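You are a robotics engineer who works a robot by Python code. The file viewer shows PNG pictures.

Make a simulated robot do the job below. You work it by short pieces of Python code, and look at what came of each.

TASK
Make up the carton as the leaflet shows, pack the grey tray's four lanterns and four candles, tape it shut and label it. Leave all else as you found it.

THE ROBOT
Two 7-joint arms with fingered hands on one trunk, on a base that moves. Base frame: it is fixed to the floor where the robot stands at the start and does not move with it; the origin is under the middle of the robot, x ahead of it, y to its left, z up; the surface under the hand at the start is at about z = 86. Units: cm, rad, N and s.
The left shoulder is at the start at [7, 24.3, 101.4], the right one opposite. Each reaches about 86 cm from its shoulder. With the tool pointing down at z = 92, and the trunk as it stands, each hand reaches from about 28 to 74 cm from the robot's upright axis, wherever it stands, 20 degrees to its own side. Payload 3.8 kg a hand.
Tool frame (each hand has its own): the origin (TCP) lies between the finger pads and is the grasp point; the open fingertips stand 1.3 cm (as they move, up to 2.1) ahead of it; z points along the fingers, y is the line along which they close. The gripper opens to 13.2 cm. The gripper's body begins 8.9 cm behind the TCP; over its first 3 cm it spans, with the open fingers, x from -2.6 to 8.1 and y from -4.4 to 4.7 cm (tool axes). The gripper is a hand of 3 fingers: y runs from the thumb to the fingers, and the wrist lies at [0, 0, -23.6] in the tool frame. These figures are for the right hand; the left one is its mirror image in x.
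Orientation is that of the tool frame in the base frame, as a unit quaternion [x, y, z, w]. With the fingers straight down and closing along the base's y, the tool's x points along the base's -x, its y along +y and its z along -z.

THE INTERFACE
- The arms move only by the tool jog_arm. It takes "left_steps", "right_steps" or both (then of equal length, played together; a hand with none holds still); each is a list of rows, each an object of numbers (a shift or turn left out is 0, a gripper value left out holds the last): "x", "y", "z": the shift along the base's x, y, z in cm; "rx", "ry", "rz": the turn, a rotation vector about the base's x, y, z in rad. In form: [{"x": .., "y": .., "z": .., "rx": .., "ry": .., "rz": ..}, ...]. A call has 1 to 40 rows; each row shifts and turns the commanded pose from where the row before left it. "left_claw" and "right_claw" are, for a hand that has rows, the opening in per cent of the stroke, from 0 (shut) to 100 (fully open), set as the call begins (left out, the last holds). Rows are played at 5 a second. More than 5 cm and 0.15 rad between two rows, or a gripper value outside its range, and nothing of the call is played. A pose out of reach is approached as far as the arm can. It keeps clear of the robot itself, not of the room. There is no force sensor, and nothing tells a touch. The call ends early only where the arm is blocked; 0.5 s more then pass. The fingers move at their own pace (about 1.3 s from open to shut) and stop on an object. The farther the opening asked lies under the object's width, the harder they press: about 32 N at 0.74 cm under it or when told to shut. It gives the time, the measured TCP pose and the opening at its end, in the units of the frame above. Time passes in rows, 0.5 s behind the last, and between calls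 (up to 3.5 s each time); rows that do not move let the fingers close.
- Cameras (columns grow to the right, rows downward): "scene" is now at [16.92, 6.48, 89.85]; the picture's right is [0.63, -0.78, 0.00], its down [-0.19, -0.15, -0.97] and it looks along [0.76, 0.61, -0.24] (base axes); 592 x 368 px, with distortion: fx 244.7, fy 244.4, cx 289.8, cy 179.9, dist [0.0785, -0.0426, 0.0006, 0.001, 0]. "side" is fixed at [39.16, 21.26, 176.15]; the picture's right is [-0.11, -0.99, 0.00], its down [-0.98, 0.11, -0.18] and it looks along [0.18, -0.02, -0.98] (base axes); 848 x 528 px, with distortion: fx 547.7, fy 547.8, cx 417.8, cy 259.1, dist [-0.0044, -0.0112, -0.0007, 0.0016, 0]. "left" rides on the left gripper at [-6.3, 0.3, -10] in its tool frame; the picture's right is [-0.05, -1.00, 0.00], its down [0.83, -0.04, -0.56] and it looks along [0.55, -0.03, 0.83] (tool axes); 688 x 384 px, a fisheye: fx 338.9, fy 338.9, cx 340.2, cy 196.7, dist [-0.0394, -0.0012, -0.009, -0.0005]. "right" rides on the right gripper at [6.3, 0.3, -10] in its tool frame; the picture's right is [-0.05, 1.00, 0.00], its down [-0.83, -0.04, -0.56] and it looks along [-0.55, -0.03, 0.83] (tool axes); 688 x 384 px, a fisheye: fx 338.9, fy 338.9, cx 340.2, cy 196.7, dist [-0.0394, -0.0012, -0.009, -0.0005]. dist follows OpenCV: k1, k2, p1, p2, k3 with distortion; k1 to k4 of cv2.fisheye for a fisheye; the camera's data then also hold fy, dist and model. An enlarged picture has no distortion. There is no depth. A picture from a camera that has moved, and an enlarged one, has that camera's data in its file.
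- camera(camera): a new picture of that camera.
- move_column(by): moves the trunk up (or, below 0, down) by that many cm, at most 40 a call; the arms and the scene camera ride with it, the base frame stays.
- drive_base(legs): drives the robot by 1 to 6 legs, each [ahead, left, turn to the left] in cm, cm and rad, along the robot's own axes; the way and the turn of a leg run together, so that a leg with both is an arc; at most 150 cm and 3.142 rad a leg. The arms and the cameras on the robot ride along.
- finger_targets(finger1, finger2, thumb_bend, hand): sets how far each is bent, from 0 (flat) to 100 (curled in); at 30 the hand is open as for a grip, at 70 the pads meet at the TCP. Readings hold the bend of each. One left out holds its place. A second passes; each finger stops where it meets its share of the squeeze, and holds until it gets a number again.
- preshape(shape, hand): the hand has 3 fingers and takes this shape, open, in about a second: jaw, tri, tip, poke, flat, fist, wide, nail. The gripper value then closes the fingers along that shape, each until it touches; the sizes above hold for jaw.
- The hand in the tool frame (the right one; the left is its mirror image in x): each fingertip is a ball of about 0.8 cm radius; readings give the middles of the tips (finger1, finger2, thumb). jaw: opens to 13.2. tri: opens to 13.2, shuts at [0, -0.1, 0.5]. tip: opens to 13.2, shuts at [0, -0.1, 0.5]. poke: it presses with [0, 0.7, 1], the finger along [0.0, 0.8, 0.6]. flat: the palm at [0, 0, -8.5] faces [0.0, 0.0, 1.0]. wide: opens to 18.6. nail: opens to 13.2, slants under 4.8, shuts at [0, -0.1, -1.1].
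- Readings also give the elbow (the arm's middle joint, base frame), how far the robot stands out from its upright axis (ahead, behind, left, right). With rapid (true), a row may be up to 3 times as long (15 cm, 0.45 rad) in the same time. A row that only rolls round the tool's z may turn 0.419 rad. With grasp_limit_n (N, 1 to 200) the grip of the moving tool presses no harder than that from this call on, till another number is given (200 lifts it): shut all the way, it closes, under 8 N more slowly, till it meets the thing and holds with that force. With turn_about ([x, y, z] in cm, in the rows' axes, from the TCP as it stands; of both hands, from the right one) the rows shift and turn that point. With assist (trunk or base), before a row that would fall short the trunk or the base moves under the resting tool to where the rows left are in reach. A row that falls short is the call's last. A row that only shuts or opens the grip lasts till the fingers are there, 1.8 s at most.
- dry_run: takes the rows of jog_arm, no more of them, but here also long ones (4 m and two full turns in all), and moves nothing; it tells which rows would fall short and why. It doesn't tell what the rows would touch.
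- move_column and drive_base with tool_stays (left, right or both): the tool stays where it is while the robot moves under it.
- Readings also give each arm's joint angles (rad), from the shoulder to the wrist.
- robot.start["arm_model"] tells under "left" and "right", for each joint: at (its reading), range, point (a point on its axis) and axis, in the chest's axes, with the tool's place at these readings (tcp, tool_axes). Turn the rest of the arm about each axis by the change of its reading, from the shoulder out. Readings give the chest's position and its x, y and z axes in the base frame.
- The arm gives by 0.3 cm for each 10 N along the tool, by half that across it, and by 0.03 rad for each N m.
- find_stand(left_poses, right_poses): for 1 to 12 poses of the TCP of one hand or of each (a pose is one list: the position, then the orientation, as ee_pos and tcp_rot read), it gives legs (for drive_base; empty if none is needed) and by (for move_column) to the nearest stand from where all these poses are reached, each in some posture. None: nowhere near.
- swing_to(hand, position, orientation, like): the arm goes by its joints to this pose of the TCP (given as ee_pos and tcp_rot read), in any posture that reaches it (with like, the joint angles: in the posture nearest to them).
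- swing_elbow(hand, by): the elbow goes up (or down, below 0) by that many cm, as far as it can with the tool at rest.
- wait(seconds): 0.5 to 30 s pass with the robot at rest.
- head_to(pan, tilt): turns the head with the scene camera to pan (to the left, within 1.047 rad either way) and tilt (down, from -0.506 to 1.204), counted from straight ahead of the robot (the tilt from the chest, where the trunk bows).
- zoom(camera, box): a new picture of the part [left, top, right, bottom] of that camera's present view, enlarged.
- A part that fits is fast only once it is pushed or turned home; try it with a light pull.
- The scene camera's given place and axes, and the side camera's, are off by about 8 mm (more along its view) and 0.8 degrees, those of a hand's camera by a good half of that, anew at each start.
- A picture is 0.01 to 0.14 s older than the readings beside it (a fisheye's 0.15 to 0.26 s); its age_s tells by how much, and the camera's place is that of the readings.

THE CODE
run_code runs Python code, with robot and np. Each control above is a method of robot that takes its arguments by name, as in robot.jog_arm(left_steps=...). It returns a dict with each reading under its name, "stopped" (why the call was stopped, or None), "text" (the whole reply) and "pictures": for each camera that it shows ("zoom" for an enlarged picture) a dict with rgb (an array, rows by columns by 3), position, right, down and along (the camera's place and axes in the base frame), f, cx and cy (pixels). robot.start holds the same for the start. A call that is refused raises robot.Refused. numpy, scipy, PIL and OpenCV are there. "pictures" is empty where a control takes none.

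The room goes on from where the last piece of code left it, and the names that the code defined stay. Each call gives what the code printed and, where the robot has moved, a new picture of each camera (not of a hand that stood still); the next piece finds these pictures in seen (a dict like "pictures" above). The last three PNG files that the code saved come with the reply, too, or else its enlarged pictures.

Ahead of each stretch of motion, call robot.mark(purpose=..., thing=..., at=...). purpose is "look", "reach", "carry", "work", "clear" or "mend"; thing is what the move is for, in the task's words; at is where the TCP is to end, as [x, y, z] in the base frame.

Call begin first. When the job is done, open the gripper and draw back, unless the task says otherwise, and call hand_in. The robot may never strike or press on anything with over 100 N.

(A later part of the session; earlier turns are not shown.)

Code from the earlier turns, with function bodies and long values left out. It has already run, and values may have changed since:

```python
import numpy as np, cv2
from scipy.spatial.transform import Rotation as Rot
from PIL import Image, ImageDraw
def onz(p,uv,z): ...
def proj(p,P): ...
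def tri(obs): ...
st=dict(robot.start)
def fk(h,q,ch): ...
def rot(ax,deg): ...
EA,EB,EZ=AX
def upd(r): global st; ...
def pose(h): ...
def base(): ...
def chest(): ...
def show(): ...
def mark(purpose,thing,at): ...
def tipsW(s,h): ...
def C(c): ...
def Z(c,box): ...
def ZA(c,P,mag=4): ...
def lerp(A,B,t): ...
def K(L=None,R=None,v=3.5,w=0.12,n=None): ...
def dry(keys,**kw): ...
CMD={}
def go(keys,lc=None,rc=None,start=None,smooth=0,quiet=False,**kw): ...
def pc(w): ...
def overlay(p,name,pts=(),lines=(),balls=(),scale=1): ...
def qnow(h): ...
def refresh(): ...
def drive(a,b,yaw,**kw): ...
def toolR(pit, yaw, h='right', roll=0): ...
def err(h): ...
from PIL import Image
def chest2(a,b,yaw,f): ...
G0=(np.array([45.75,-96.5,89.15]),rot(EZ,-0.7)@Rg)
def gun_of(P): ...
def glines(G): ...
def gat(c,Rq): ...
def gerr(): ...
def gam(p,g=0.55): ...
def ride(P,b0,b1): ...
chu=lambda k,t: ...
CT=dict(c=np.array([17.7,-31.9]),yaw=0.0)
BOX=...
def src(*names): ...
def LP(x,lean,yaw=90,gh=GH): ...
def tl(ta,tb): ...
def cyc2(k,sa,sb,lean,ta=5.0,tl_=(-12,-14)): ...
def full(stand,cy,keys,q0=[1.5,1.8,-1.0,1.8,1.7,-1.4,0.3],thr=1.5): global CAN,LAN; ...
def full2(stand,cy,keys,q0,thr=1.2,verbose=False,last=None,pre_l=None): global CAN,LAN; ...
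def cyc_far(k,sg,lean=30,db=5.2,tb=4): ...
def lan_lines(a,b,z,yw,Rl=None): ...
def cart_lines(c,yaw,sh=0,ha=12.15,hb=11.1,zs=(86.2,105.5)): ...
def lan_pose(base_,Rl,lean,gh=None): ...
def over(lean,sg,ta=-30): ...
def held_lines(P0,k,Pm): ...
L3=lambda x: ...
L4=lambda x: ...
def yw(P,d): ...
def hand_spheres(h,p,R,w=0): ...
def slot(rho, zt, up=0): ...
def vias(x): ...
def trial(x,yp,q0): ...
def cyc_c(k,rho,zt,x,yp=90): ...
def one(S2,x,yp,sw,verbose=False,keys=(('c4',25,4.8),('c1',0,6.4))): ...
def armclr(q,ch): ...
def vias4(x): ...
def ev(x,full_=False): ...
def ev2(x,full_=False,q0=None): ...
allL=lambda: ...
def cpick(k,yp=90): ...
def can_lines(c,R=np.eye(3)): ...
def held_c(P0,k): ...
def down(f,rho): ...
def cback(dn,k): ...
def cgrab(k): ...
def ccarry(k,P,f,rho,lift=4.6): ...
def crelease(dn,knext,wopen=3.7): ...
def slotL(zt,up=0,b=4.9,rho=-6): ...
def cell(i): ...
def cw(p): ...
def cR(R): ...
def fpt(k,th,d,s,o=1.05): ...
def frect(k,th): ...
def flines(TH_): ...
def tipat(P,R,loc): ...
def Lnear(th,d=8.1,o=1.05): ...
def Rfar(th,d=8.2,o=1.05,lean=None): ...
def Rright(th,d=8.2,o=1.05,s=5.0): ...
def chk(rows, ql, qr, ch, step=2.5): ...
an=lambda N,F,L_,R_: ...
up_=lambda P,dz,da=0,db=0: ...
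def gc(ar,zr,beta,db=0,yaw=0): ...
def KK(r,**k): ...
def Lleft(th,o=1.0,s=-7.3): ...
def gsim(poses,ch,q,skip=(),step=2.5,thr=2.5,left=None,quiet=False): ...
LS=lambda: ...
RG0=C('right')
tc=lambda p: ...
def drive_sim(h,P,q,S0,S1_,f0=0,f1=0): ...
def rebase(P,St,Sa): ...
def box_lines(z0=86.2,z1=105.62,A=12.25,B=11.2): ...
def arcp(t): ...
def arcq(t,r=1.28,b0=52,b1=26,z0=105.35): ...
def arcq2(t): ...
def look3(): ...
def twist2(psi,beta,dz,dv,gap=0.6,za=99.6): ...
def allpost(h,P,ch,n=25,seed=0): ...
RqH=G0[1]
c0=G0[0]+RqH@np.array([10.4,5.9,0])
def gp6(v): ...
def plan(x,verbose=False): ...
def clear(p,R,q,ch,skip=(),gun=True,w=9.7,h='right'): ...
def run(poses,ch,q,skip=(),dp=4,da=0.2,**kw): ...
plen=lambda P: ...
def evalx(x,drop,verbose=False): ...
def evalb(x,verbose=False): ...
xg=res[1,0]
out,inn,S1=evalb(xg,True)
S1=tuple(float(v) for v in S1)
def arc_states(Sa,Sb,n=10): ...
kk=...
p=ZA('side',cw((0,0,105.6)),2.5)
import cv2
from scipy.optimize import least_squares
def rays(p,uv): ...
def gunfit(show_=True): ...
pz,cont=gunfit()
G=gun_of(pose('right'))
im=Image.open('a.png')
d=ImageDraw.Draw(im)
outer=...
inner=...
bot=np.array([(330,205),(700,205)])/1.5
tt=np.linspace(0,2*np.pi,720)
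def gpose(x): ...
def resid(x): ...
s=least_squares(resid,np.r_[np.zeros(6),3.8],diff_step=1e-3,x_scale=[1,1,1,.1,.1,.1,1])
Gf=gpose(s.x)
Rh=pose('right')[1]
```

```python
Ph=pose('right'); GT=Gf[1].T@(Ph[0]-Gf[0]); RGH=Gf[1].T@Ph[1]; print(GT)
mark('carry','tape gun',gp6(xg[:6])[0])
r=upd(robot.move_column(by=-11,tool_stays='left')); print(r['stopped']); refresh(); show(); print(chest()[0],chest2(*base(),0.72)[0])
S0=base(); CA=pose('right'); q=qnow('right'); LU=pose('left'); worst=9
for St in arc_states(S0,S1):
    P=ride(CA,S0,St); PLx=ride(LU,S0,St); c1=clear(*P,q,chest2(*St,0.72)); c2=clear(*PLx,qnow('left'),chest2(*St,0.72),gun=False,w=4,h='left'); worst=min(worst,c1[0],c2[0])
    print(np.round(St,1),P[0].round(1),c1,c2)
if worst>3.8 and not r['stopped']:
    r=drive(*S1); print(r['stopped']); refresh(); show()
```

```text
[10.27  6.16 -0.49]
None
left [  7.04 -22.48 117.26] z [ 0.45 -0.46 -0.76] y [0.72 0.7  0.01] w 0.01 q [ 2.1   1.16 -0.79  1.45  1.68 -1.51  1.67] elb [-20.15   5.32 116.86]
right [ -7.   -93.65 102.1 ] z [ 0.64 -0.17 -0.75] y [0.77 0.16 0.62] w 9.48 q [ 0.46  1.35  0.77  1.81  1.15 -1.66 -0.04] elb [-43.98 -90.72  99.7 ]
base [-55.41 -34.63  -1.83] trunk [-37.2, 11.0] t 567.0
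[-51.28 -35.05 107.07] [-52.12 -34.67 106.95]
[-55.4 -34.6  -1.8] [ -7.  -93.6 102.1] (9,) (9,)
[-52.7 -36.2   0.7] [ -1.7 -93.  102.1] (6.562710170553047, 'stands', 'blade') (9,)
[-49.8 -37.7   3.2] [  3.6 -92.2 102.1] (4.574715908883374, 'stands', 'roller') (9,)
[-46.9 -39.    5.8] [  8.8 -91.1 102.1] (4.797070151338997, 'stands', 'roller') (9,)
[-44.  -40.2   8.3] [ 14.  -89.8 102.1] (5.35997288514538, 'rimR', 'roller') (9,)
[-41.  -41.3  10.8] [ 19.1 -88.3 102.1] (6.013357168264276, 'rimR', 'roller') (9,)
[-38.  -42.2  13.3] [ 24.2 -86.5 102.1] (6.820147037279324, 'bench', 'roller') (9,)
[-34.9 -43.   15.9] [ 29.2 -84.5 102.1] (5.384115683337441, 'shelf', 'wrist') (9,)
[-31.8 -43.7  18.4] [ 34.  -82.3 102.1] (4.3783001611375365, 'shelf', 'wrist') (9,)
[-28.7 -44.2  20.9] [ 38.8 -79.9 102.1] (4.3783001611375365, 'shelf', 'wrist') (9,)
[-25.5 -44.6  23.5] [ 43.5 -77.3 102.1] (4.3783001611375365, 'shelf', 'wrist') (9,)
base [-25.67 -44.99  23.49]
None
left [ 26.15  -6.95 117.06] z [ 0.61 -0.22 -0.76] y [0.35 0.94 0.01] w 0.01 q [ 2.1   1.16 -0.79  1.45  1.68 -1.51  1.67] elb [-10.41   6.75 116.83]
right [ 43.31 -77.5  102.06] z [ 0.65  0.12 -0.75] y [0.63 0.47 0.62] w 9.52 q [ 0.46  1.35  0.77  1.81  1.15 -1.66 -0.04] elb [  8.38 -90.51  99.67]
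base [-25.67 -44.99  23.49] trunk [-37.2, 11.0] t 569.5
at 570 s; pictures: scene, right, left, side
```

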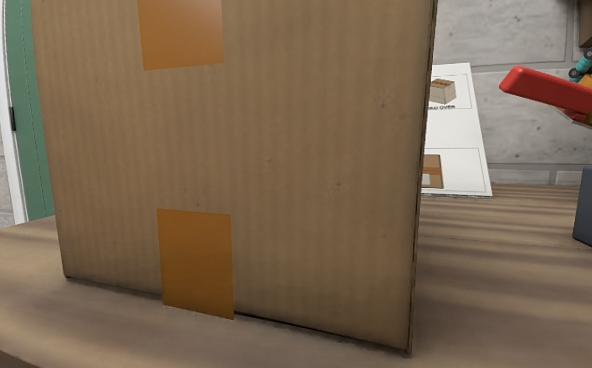

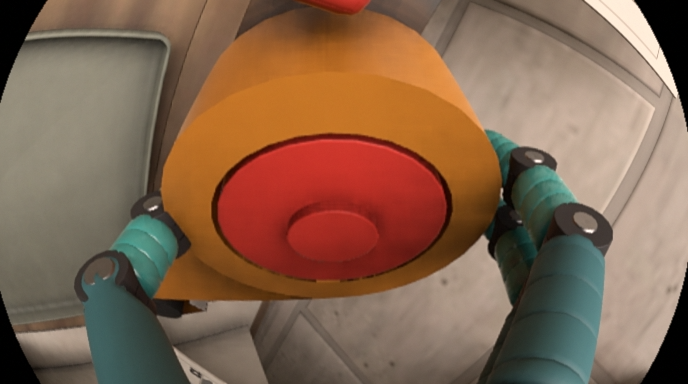

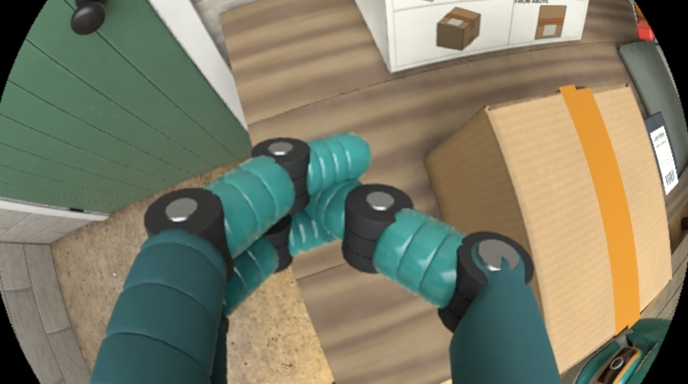

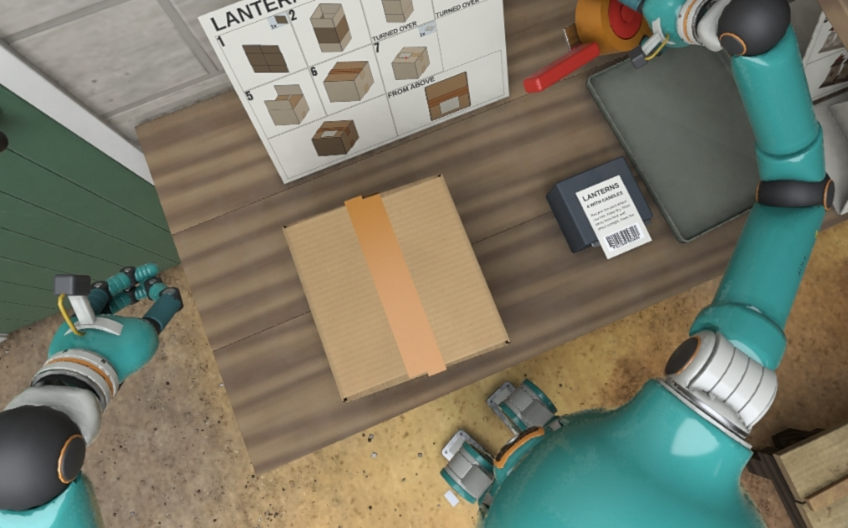

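```python
BOX['rimF']=((40.2,-103,86),(42.7,-76,88.2))
cH=c0+[0.3,0,0]
inn=[pose('right'),gp6(xg[6:12]+[1,0,0,3,-2,-3]),gat(cH+[0,0.2,2.4],RqH),gat(cH,RqH)]
q=gsim(inn,chest(),qnow('right'),thr=4.5)
kk=[K(R=p,v=2.2,w=0.09) for p in inn[1:3]]
r=dry(kk+[K(R=inn[3])],smooth=1)
if 'every row is in reach' in r['text']:
    mark('carry','tape gun',inn[3][0])
    go(kk,smooth=1); refresh(); show(); gerr()
    p=Z('side',[500,0,700,125]); overlay(p,'a.png',lines=glines(G0)+glines(gun_of(pose('right'))))
    Image.fromarray(np.vstack([RG0['rgb'],C('right')['rgb']])).save('b.png')
```

```text
[ 47.2 -82.7  97.5] [ 0.62  1.53  0.38  1.45  1.2  -1.64 -0.12] m 0.34 e 0.0 [ 11. -90. 105.] {'rimF': (2.2, 'roller'), 'brk': (2.8, 'wrist'), 'bench': (4.2, 'roller')}
[ 53.1 -86.6  92. ] [ 1.63  1.28 -0.5   0.51  0.8  -1.7  -0.47] m 0.26 e 0.0 [ 22. -76. 109.] {'bench': (2.3, 'plate'), 'rimF': (1.7, 'roller'), 'leaf': (3.1, 'handle'), 'brk': (2.7, 'wrist'), 'wall': (3.3, 'tip')}
[ 53.1 -86.8  89.6] [ 1.56  1.28 -0.48  0.54  0.83 -1.67 -0.44] m 0.34 e 0.0 [ 22. -77. 107.] {'wall': (3.3, 'tip'), 'bench': (-0.2, 'plate'), 'rimR': (4.4, 'roller'), 'rimF': (2.0, 'roller')}
10 rows: every row is in reach
right fingertips at the last pose, as now bent (base frame): [[102.5, -16.3, 89.0], [103.9, -18.1, 89.7], [94.0, -24.1, 89.4]]
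right err [-0.11  0.22  0.33] 0.3 deg
left [ 26.15  -6.95 117.06] z [ 0.61 -0.22 -0.76] y [0.35 0.94 0.01] w 0.01 q [ 2.1   1.16 -0.79  1.45  1.68 -1.51  1.67] elb [-10.41   6.75 116.83]
right [ 53.09 -86.53  92.36] z [ 0.1  -0.27 -0.96] y [0.94 0.35 0.  ] w 9.51 q [ 1.64  1.27 -0.47  0.5   0.76 -1.72 -0.48] elb [ 21.83 -75.94 108.64]
base [-25.64 -44.99  23.49] trunk [-37.2, 11.0] t 572.4
roller [ 46.01 -96.19  91.87] cmd [ 46.05 -96.3   91.55] diff [-0.04  0.11  0.32] rot [-0. -0. -0.]
at 572 s; pictures: scene, right, side, a.png, b.png
```

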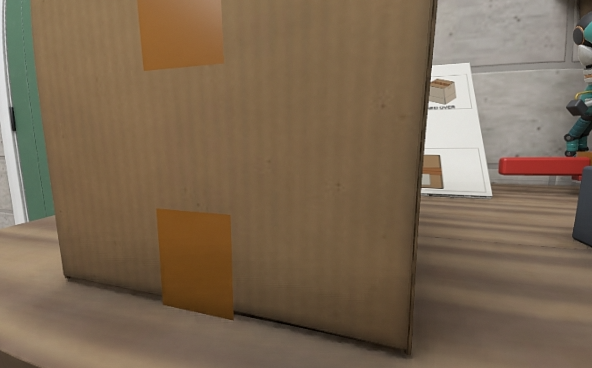

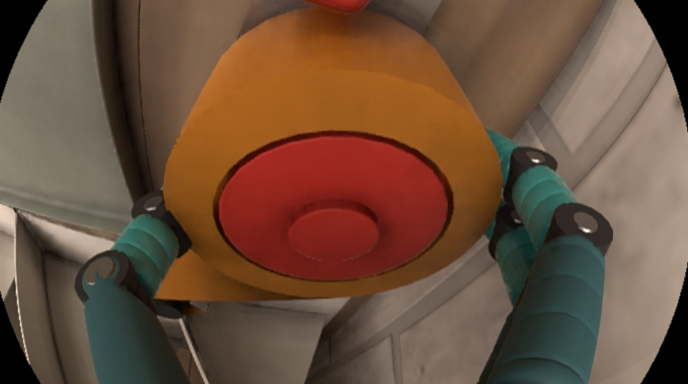

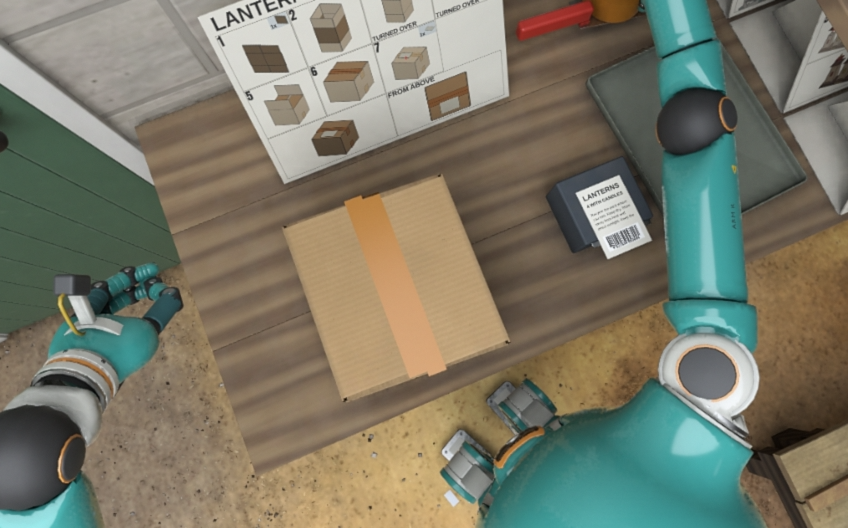

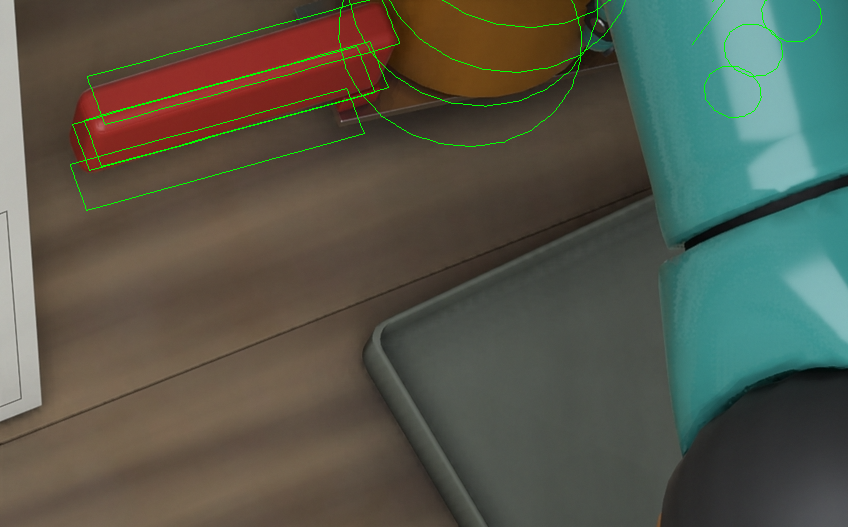

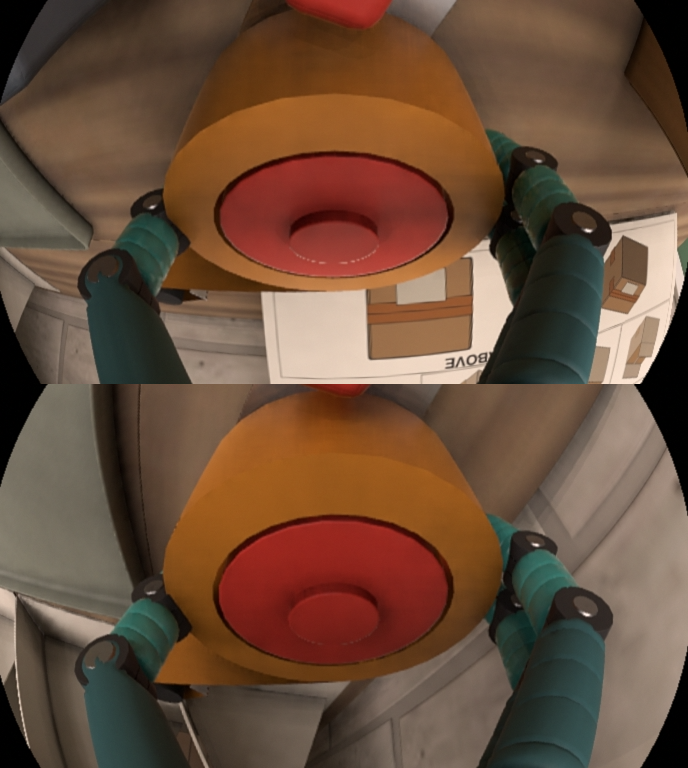

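```python
Pd=(CMD['right'][0]+[-0.15,-0.15,-2.65],CMD['right'][1])
mark('carry','tape gun',Pd[0])
go([K(R=Pd,v=0.9)],start=CMD.copy()); refresh(); gerr(); I0=C('right')['rgb']
mark('clear','tape gun',Pd[0]-Pd[1][:,2]*5.5)
go([K(R=CMD['right'],n=1)],rc=pc(12.6),start=CMD.copy()); refresh(); I1=C('right')['rgb']; print(st['right_width'],err('right'))
Image.fromarray(np.vstack([I0,I1])).save('a.png')
```

```text
right err [-0.04  0.11  0.43] 0.1 deg
roller [ 45.84 -96.37  89.29] cmd [ 45.9  -96.45  88.9 ] diff [-0.06  0.08  0.39] rot [ 0.1 -0.1 -0.1]
right err [-0.17  0.2   0.27] 0.2 deg
settled right [ 0.14  0.02 -0.07]
12.49 [-0.03  0.22  0.2 ]
at 575 s; pictures: scene, right, side, a.png
```

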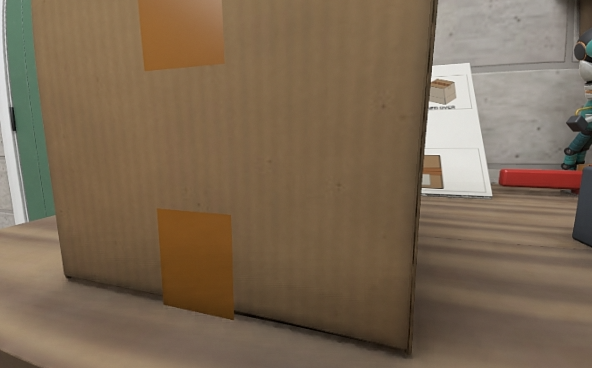

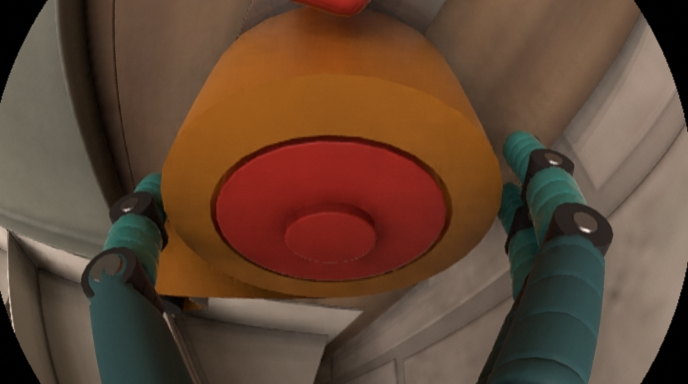

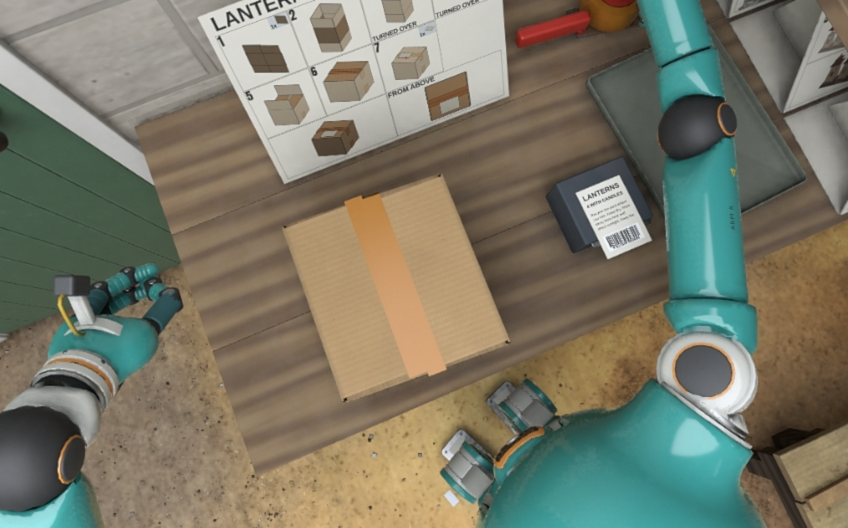

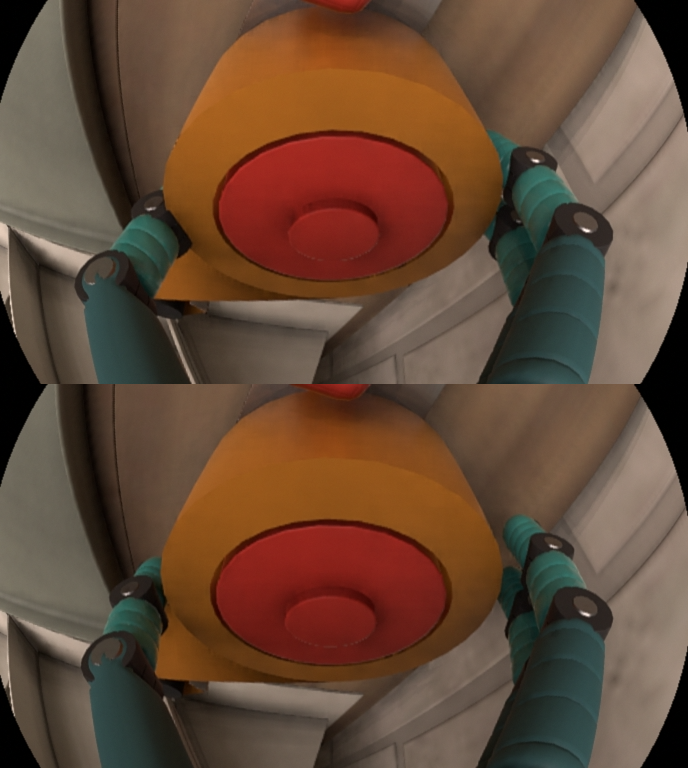

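```python
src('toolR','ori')
BOX['gunhome']=((44,-98,86),(58.3,-67,92.6))
def RL(pit,yaw=0):   # right hand, thumb below, fingers above
    return rot(EZ,yaw)@rot(EB,pit)@np.c_[EB,EZ,EA]
S0=base(); Pn=pose('right')
U1=(Pn[0]-Pn[1][:,2]*5.5-Pn[1][:,1]*0.2,Pn[1])
LP1=(np.array([11.1,-67.15,93.8]),RL(0)); LP0=(LP1[0]+[-5,0,0],RL(0))
LQ=(cw((-5.0,-6.2,109.2)),RL(18,CT['yaw']))
for S2,R1 in (((-53,-39,0),(np.array([42,-68,100.]),RL(45,20))),((-55,-42,0),(np.array([42,-66,100.]),RL(45,20))),((-55,-42,8),(np.array([42,-68,100.]),RL(45,15)))):
    print('=====',S2)
    print(run([Pn,U1],chest(),qnow('right'),skip=('gunhome',),gun=False,w=12.5,dp=2)[1:])
    q=run([Pn,U1],chest(),qnow('right'),gun=False,w=12.5,dp=2)[0]
    q,mm,me,b=run([U1,R1],chest(),q,gun=False,w=12.5,dp=2); print(q.round(2),round(mm,2),round(me,1),b,fk('right',q,chest())[2][3].round())
    print(min([clear(*ride(R1,S0,St),q,chest2(*St,0.72),gun=False,w=12.5) for St in arc_states(S0,S2)]),min([clear(*ride(pose('left'),S0,St),qnow('left'),chest2(*St,0.72),gun=False,w=4,h='left') for St in arc_states(S0,S2)]))
    ch2=chest2(*S2,0.72); R2=ride(R1,S0,S2); print(R2[0],ride(pose('left'),S0,S2)[0])
    for seg in ([R2,(LP0[0]+[-2,-2,1],RL(8)),LP0],[LP0,LP1],[LP1,(LP1[0]+[-2,0,5],RL(0)),(np.array([9,-55,111.]),RL(8)),(LQ[0]+[0,0,3],RL(15)),LQ]):
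        q,mm,me,b=run(seg,ch2,q,gun=False,w=2,dp=2.5); print(q.round(2),round(mm,2),round(me,1),b,fk('right',q,ch2)[2][3].round())
    q,mm,me,b=run([ride(pose('left'),S0,S2),(cw((4,-6.2,110)),toolR(50,-45,'left')),(cw((4,-6.2,107)),toolR(50,-45,'left')),(cw((-5,-6.2,107)),toolR(50,-45,'left'))],ch2,qnow('left'),gun=False,w=0,h='left',skip=('carton',)); print('L',q.round(2),round(mm,2),round(me,1),b)
```

```text
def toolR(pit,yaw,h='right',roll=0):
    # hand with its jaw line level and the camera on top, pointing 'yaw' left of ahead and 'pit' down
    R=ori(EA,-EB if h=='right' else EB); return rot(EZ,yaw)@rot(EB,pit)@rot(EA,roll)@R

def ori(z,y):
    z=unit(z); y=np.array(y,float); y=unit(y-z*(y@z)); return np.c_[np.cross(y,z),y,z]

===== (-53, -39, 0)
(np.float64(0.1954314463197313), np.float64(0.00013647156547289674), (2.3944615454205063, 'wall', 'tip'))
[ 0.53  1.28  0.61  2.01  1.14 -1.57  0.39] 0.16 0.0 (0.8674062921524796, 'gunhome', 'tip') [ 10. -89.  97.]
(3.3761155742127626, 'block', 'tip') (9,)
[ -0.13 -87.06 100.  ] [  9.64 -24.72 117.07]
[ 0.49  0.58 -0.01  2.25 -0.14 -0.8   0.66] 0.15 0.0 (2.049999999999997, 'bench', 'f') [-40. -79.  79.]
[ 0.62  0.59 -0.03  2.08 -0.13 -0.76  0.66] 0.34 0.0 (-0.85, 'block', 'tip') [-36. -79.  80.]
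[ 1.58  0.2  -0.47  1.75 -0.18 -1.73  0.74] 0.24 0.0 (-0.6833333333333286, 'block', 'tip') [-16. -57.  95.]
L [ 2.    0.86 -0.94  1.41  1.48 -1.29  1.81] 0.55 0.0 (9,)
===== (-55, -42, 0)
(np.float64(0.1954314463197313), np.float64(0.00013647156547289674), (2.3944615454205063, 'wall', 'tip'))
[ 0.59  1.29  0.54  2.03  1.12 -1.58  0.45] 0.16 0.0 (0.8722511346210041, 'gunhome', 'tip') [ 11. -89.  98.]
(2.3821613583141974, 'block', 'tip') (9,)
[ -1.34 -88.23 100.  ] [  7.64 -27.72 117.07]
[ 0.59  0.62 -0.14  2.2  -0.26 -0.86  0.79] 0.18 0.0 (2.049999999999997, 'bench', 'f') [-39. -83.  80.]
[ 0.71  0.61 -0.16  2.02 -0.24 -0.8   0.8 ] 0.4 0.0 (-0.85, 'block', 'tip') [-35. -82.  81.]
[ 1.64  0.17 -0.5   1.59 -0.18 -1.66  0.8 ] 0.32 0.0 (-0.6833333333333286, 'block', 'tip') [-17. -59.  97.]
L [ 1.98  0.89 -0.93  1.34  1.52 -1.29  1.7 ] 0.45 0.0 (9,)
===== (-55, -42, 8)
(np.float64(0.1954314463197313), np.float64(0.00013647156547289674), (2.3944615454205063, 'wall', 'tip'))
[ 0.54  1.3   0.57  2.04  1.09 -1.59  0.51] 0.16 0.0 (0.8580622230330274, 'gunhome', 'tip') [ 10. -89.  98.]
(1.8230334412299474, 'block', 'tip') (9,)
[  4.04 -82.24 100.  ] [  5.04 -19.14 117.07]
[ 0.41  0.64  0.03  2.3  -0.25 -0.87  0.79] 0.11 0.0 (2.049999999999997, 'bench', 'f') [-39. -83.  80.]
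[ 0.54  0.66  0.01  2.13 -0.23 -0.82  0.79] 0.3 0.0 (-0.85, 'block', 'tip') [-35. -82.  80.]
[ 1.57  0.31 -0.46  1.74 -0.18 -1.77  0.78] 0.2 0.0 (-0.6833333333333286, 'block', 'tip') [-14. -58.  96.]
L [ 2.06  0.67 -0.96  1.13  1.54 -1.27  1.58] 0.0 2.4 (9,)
at 575 s; pictures: none, as the robot has not moved
```

```python
S2=(-55,-41,0); R1=(np.array([42,-67,102.]),RL(45,20))
U1=(Pn[0]-Pn[1][:,2]*6.0-Pn[1][:,1]*0.25,Pn[1]); U2=(np.array([49.5,-80,98.5]),lerp(U1,R1,0.3)[1])
q=qnow('right')
for seg,sk in (([Pn,U1],('gunhome',)),([U1,U2],()),([U2,R1],())):
    q,mm,me,b=run(seg,chest(),q,skip=sk,gun=False,w=12.5,dp=1.5); print(q.round(2),round(mm,2),round(me,1),b)
kk=[K(R=lerp(Pn,U1,0.6),v=1.8),K(R=U1,v=2.4),K(R=U2,v=3,w=0.11),K(R=R1,v=3.5,w=0.12)]
r=dry(kk,smooth=1)
if 'every row is in reach' in r['text']:
    mark('clear','tape gun',R1[0])
    if go(kk,smooth=1):
        refresh(); q=qnow('right'); S0=base()
        w_=min([clear(*ride(pose('right'),S0,St),q,chest2(*St,0.72),gun=False,w=12.5) for St in arc_states(S0,S2)]); print(w_)
        if w_[0]>3:
            mark('reach','label',LP0[0]); r=drive(*S2); print(r['stopped']); refresh(); show()
            p=Z('side',[500,0,700,125]); overlay(p,'a.png',lines=glines(G0))
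```

```text
[ 1.62  1.31 -0.44  0.65  0.78 -1.82 -0.42] 0.18 0.0 (2.3150133183618506, 'wall', 'tip')
[ 1.23  1.46 -0.12  1.19  1.08 -1.85 -0.09] 0.14 0.0 (1.7139857623235684, 'gunhome', 'tip')
[ 0.63  1.29  0.57  2.    1.15 -1.64  0.41] 0.19 0.0 (3.1238465631505674, 'gunhome', 'tip')
13 rows: every row is in reach
right fingertips at the last pose, as now bent (base frame): [[86.2, -0.5, 106.6], [87.6, -2.5, 106.6], [78.7, -7.5, 96.6]]
right err [-0.06 -0.26  0.07] 0.2 deg
(4.037377438710052, 'block', 'tip')
base [-55.14 -40.5   -0.29]
None
settled left [-0.22 -0.11 -0.02]
settled right [ 0.17 -0.12  0.14]
left [  7.26 -26.66 117.06] z [ 0.46 -0.45 -0.76] y [0.7  0.71 0.  ] w 0.01 q [ 2.09  1.16 -0.79  1.46  1.68 -1.51  1.67] elb [-20.78   0.73 117.06]
right [ -2.22 -88.22 102.16] z [ 0.71 -0.05 -0.7 ] y [ 0.7  -0.05  0.71] w 12.49 q [ 0.62  1.29  0.58  2.    1.15 -1.63  0.41] elb [-39.09 -95.13  98.33]
base [-55.14 -40.5   -0.29] trunk [-37.4, 10.8] t 580.7
at 581 s; pictures: scene, right, left, side, a.png
```

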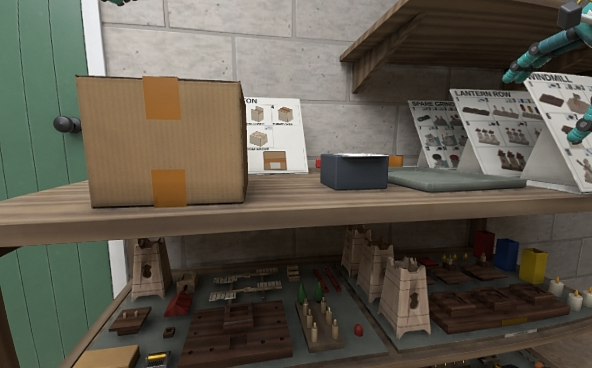

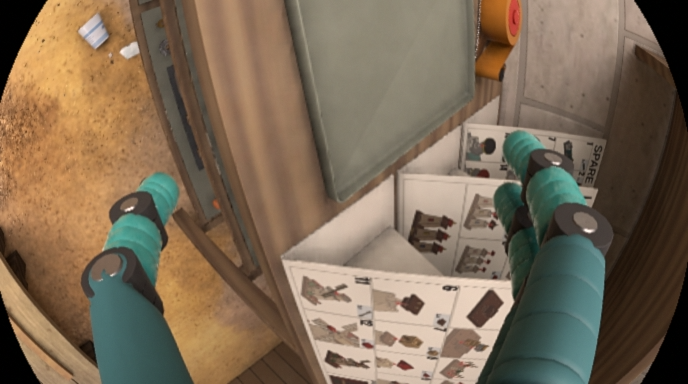

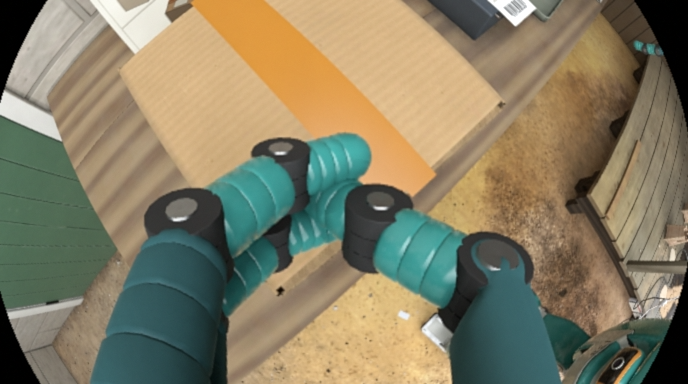

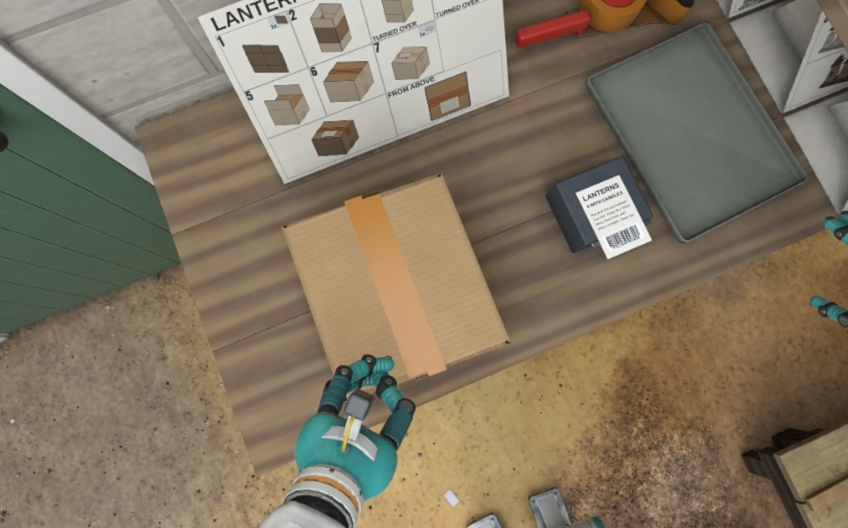

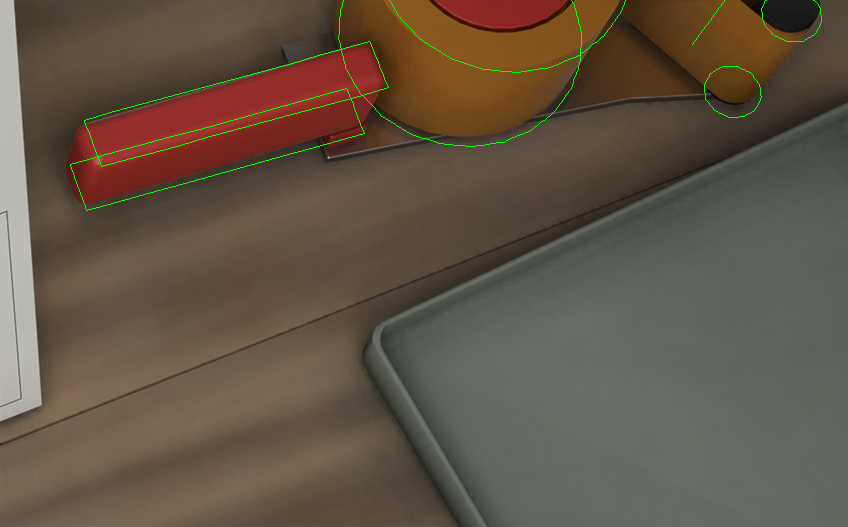

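```python
del BOX['gun']
pa=ZA('side',np.array([15.5,-67,93.8]),5); overlay(pa,'a.png',pts=[(21.8,-63.3,93.8),(21.9,-70.9,93.8),(10.5,-71,93.8),(10.4,-63.4,93.8)])
pb=ZA('scene',np.array([13,-67,92]),6); overlay(pb,'b.png',pts=[(21.8,-63.3,93.8),(21.9,-70.9,93.8),(10.5,-71,93.8),(10.4,-63.4,93.8)],scale=2)
pl_=ZA('left',np.array([12,-66,93.8]),5); overlay(pl_,'c.png',pts=[(21.8,-63.3,93.8),(21.9,-70.9,93.8),(10.5,-71,93.8),(10.4,-63.4,93.8)])
print(pb['position'])
```

```text
[-35.38 -43.48  96.22]
at 581 s; pictures: a.png, b.png, c.png
```

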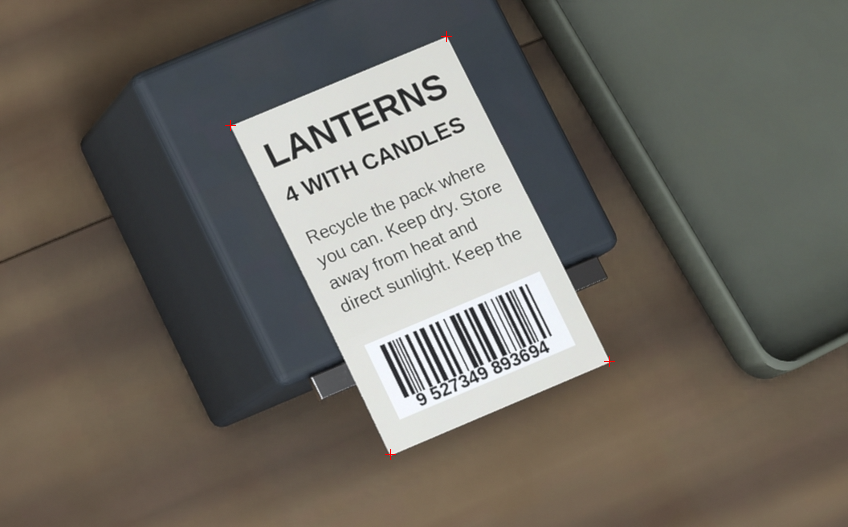

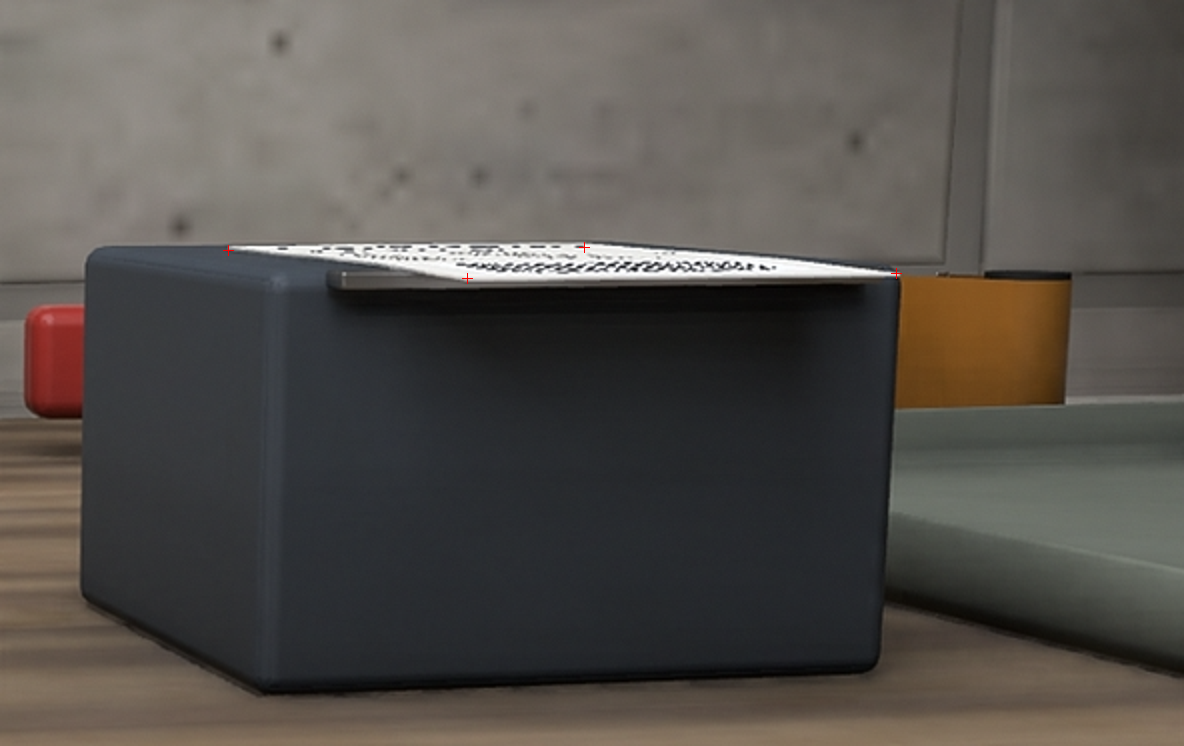

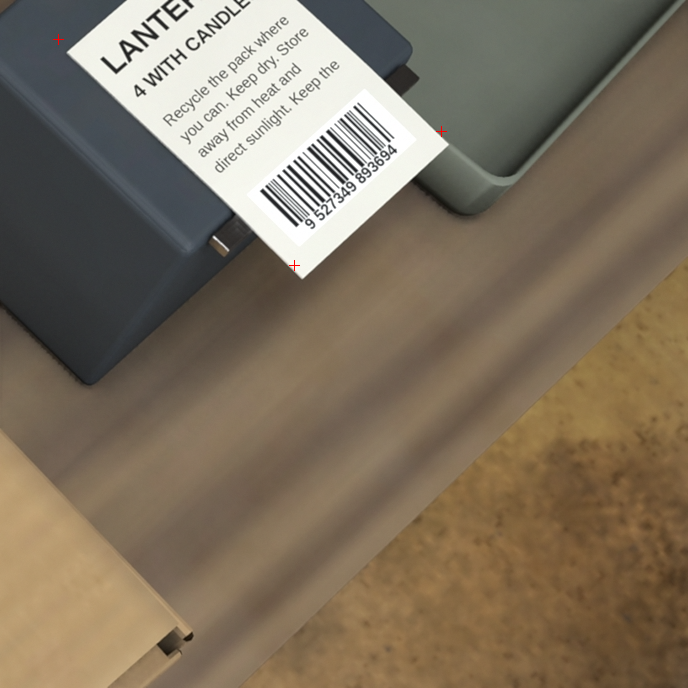

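```python
print('lip',onz(pa,(323,399),93.75),onz(pa,(607,278),93.75),'label',onz(pa,(391,455),93.8),onz(pa,(608,361),93.8))
print('left cam lip',onz(pl_,(229,250),93.75),'label',onz(pl_,(302,278),93.8),onz(pl_,(448,144),93.8))
LP0=(np.array([7.2,-67.2,93.9]),RL(2,0.3))
via=(np.array([1.5,-73,96.5]),RL(15,0))
q,mm,me,b=run([pose('right'),via,LP0],chest(),qnow('right'),gun=False,w=6,dp=2); print(q.round(2),mm,me,b)
kk=[K(R=via,v=3.2,w=0.11),K(R=LP0,v=2.2)]
r=dry(kk,smooth=1)
if 'every row is in reach' in r['text']:
    mark('reach','label',LP1[0])
    go(kk,rc=pc(2.0),smooth=1); refresh(); show(); print(st['right_fingertips'],st['right_bend'])
    LC=[(21.8,-63.3,93.8),(21.9,-70.9,93.8),(10.5,-71,93.8),(10.4,-63.4,93.8)]
    pr=ZA('right',np.array([11,-67,93.8]),1.6); overlay(pr,'a.png',pts=LC,balls=tipsW(st,'right'),scale=1.5)
    pa=ZA('side',np.array([11,-67,93.8]),5); overlay(pa,'b.png',pts=LC,balls=tipsW(st,'right'))
```

```text
lip [ 12.76 -62.24  93.75] [ 12.92 -72.14  93.75] label [ 10.38 -63.41  93.8 ] [ 10.52 -70.95  93.8 ]
left cam lip [ 12.3  -62.15  93.75] label [  9.91 -63.25  93.8 ] [ 10.   -70.82  93.8 ]
[ 0.63  0.59 -0.06  2.19 -0.14 -0.86  0.67] 0.11695594986352242 7.781849957124274e-06 (1.4171539846894348, 'bench', 'f')
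10 rows: every row is in reach
right fingertips at the last pose, as now bent (base frame): [[49.4, -13.0, 100.9], [50.1, -15.3, 100.9], [49.1, -14.3, 86.6]]
right err [-0.08  0.22  0.  ] 0.4 deg
settled left [-0.19 -0.29  0.17]
left [  7.24 -26.71 117.1 ] z [ 0.46 -0.45 -0.76] y [0.7  0.71 0.  ] w 0.01 q [ 2.09  1.16 -0.79  1.46  1.68 -1.51  1.67] elb [-20.78   0.73 117.06]
right [  7.11 -67.07  93.96] z [ 1.    0.01 -0.04] y [0.04 0.01 1.  ] w 2.02 q [ 0.63  0.59 -0.06  2.2  -0.13 -0.87  0.65] elb [-38.23 -80.56  79.52]
base [-55.16 -40.49  -0.29] trunk [-37.4, 10.8] t 583.7
[[1.22, 1.75, 0.43], [-1.21, 1.82, 0.49], [-0.04, -1.99, 0.4]] [64.0, 64.0, 64.0]
at 584 s; pictures: scene, right, side, a.png, b.png
```

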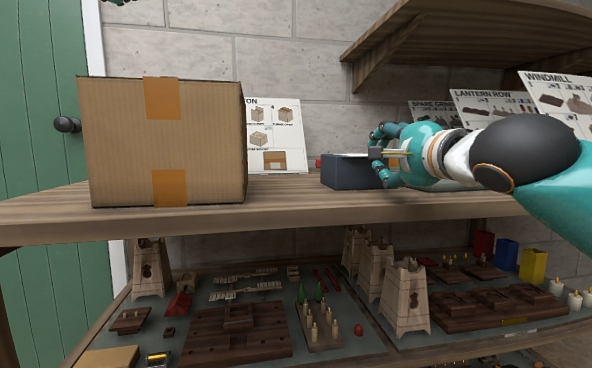

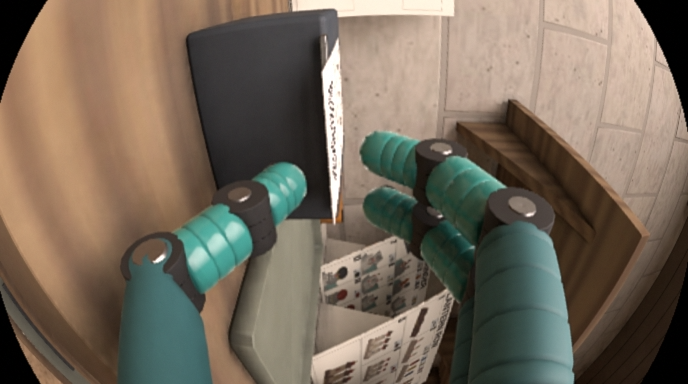

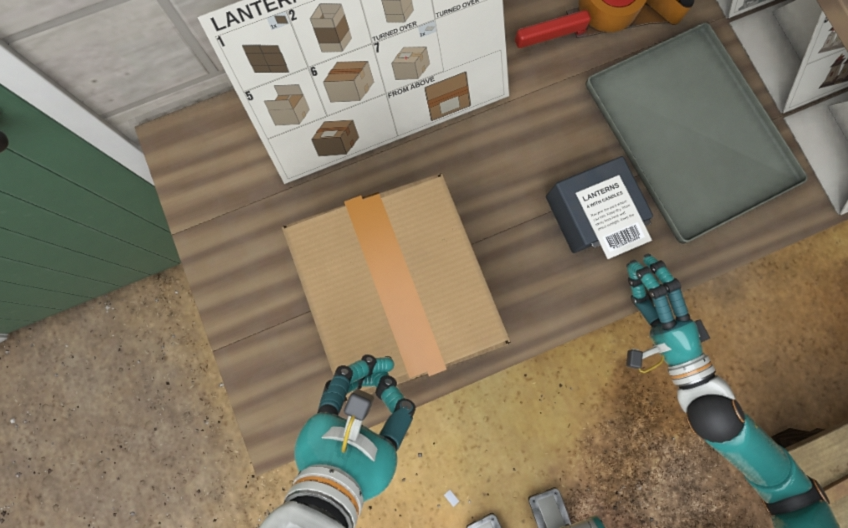

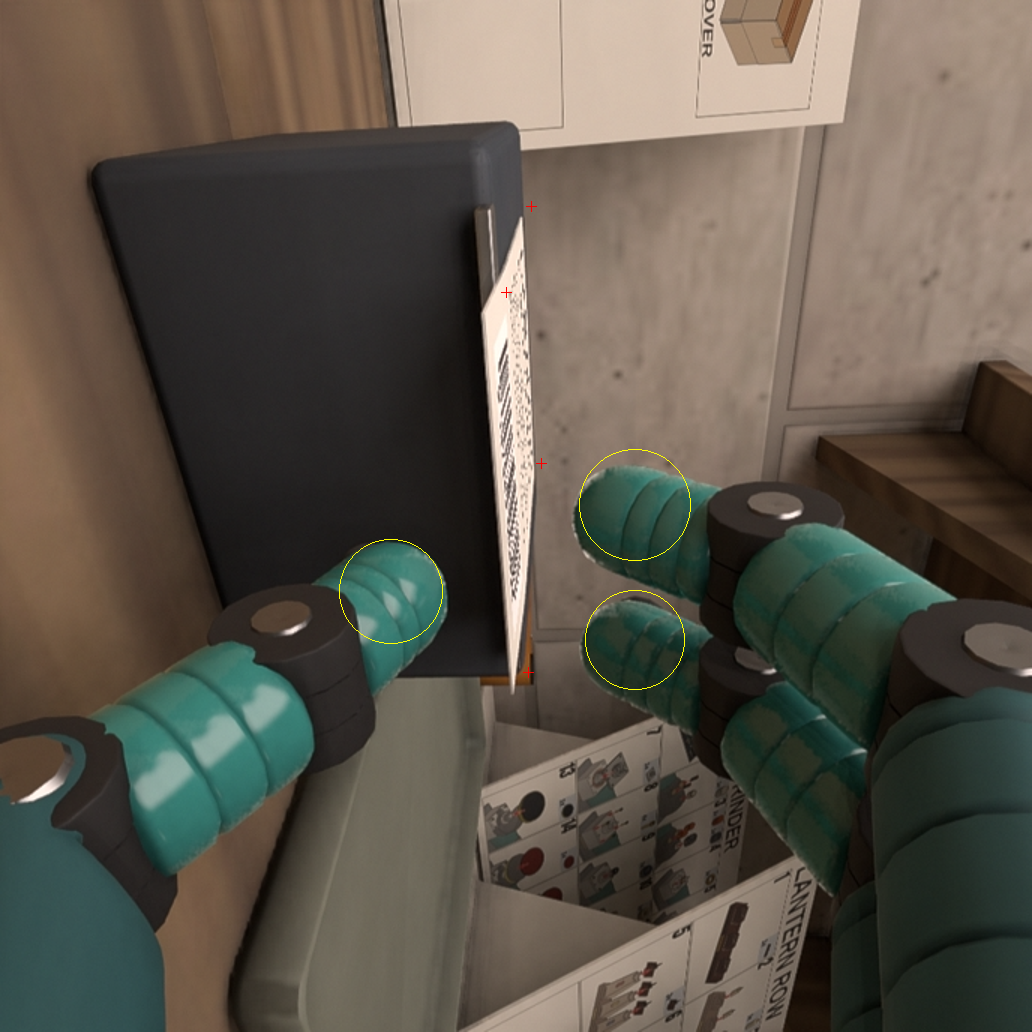

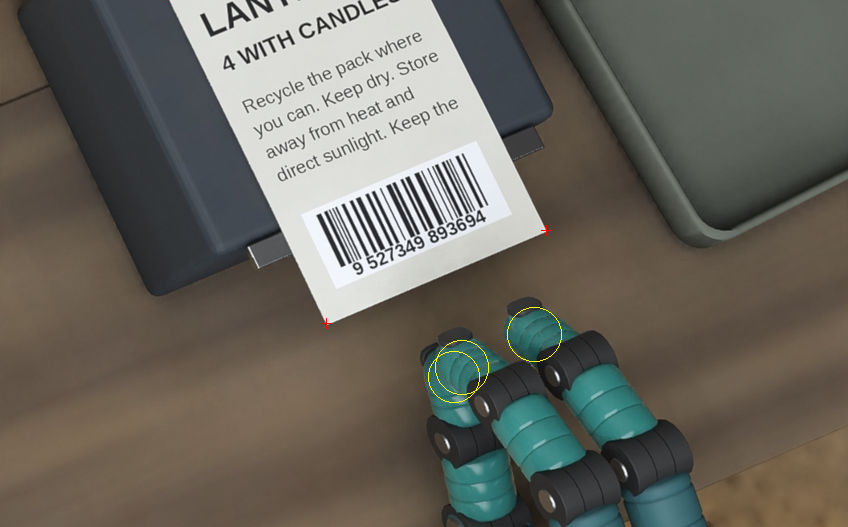

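```python
A1=tri([(pr,np.array((482,315))/1.5),(pa,(327,324))]); A2=tri([(pr,np.array((513,693))/1.5),(pa,(546,230))]); A3=tri([(pr,np.array((488,208))/1.5),(pa,(260,268))]); print(A1,A2,A3)
# hand-camera-only fit of the label rectangle (11.4 x 7.55) and the lip corner
def rs(x):
    Rz=rot(EZ,x[3]); F=lambda u,v,w=0: x[:3]+Rz@[u,v,w]
    return np.r_[proj(pr,F(0,3.775))-np.array((482,315))/1.5,proj(pr,F(0,-3.775))-np.array((513,693))/1.5,proj(pr,F(11.4,3.775))-np.array((521,217))/1.5,proj(pr,F(2.39,4.95,-0.05))-np.array((488,208))/1.5,(x[3]-0.9)*2]
s=least_squares(rs,[10.4,-67.2,93.6,0.9]); print(s.x,s.fun.round(1))
print('side-camera view of nails',[onz(pa,uv,z) for uv,z in(((453,327),95.7),((522,297),95.7),((424,345),91.95))],tipsW(st,'right'))
```

```text
(array([ 10.4 , -63.65,  93.36]), [0.07, 0.07]) (array([ 10.45, -71.33,  93.41]), [0.14, 0.14]) (array([ 12.79, -62.41,  93.38]), [0.01, 0.01])
[  9.93 -67.37  93.47   0.66] [ 1.5 -0.9 -0.8  0.4 -1.3 -0.7 -0.1  1.1 -0.5]
side-camera view of nails [array([  8.82, -66.12,  95.7 ]), array([  8.86, -68.46,  95.7 ]), array([  8.7 , -66.69,  91.95])] [[  7.6  -65.83  95.69]
 [  7.68 -68.26  95.77]
 [  7.44 -67.11  91.96]]
at 584 s; pictures: none, as the robot has not moved
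```

```python
Pn=pose('right'); LP1=(np.array([Pn[0][0]+3.6,-67.33,93.57]),RL(1,0.7))
mark('reach','label',LP1[0])
go([K(R=(LP1[0]+[-2.2,0,0],LP1[1]),n=1),K(R=LP1,v=0.8)]); refresh()
pr=ZA('right',np.array([11,-67,93.5]),2.2); overlay(pr,'a.png',balls=tipsW(st,'right'),scale=1.3)
pa=ZA('side',np.array([11,-67,93.8]),6); overlay(pa,'b.png',balls=tipsW(st,'right')); print(pose('right')[0])
```

```text
right err [ 0.04 -0.05 -0.15] 0.5 deg
settled left [-0.2  -0.28  0.17]
settled right [0.08 0.06 0.2 ]
[ 10.84 -67.31  93.62]
at 585 s; pictures: scene, right, side, a.png, b.png
```

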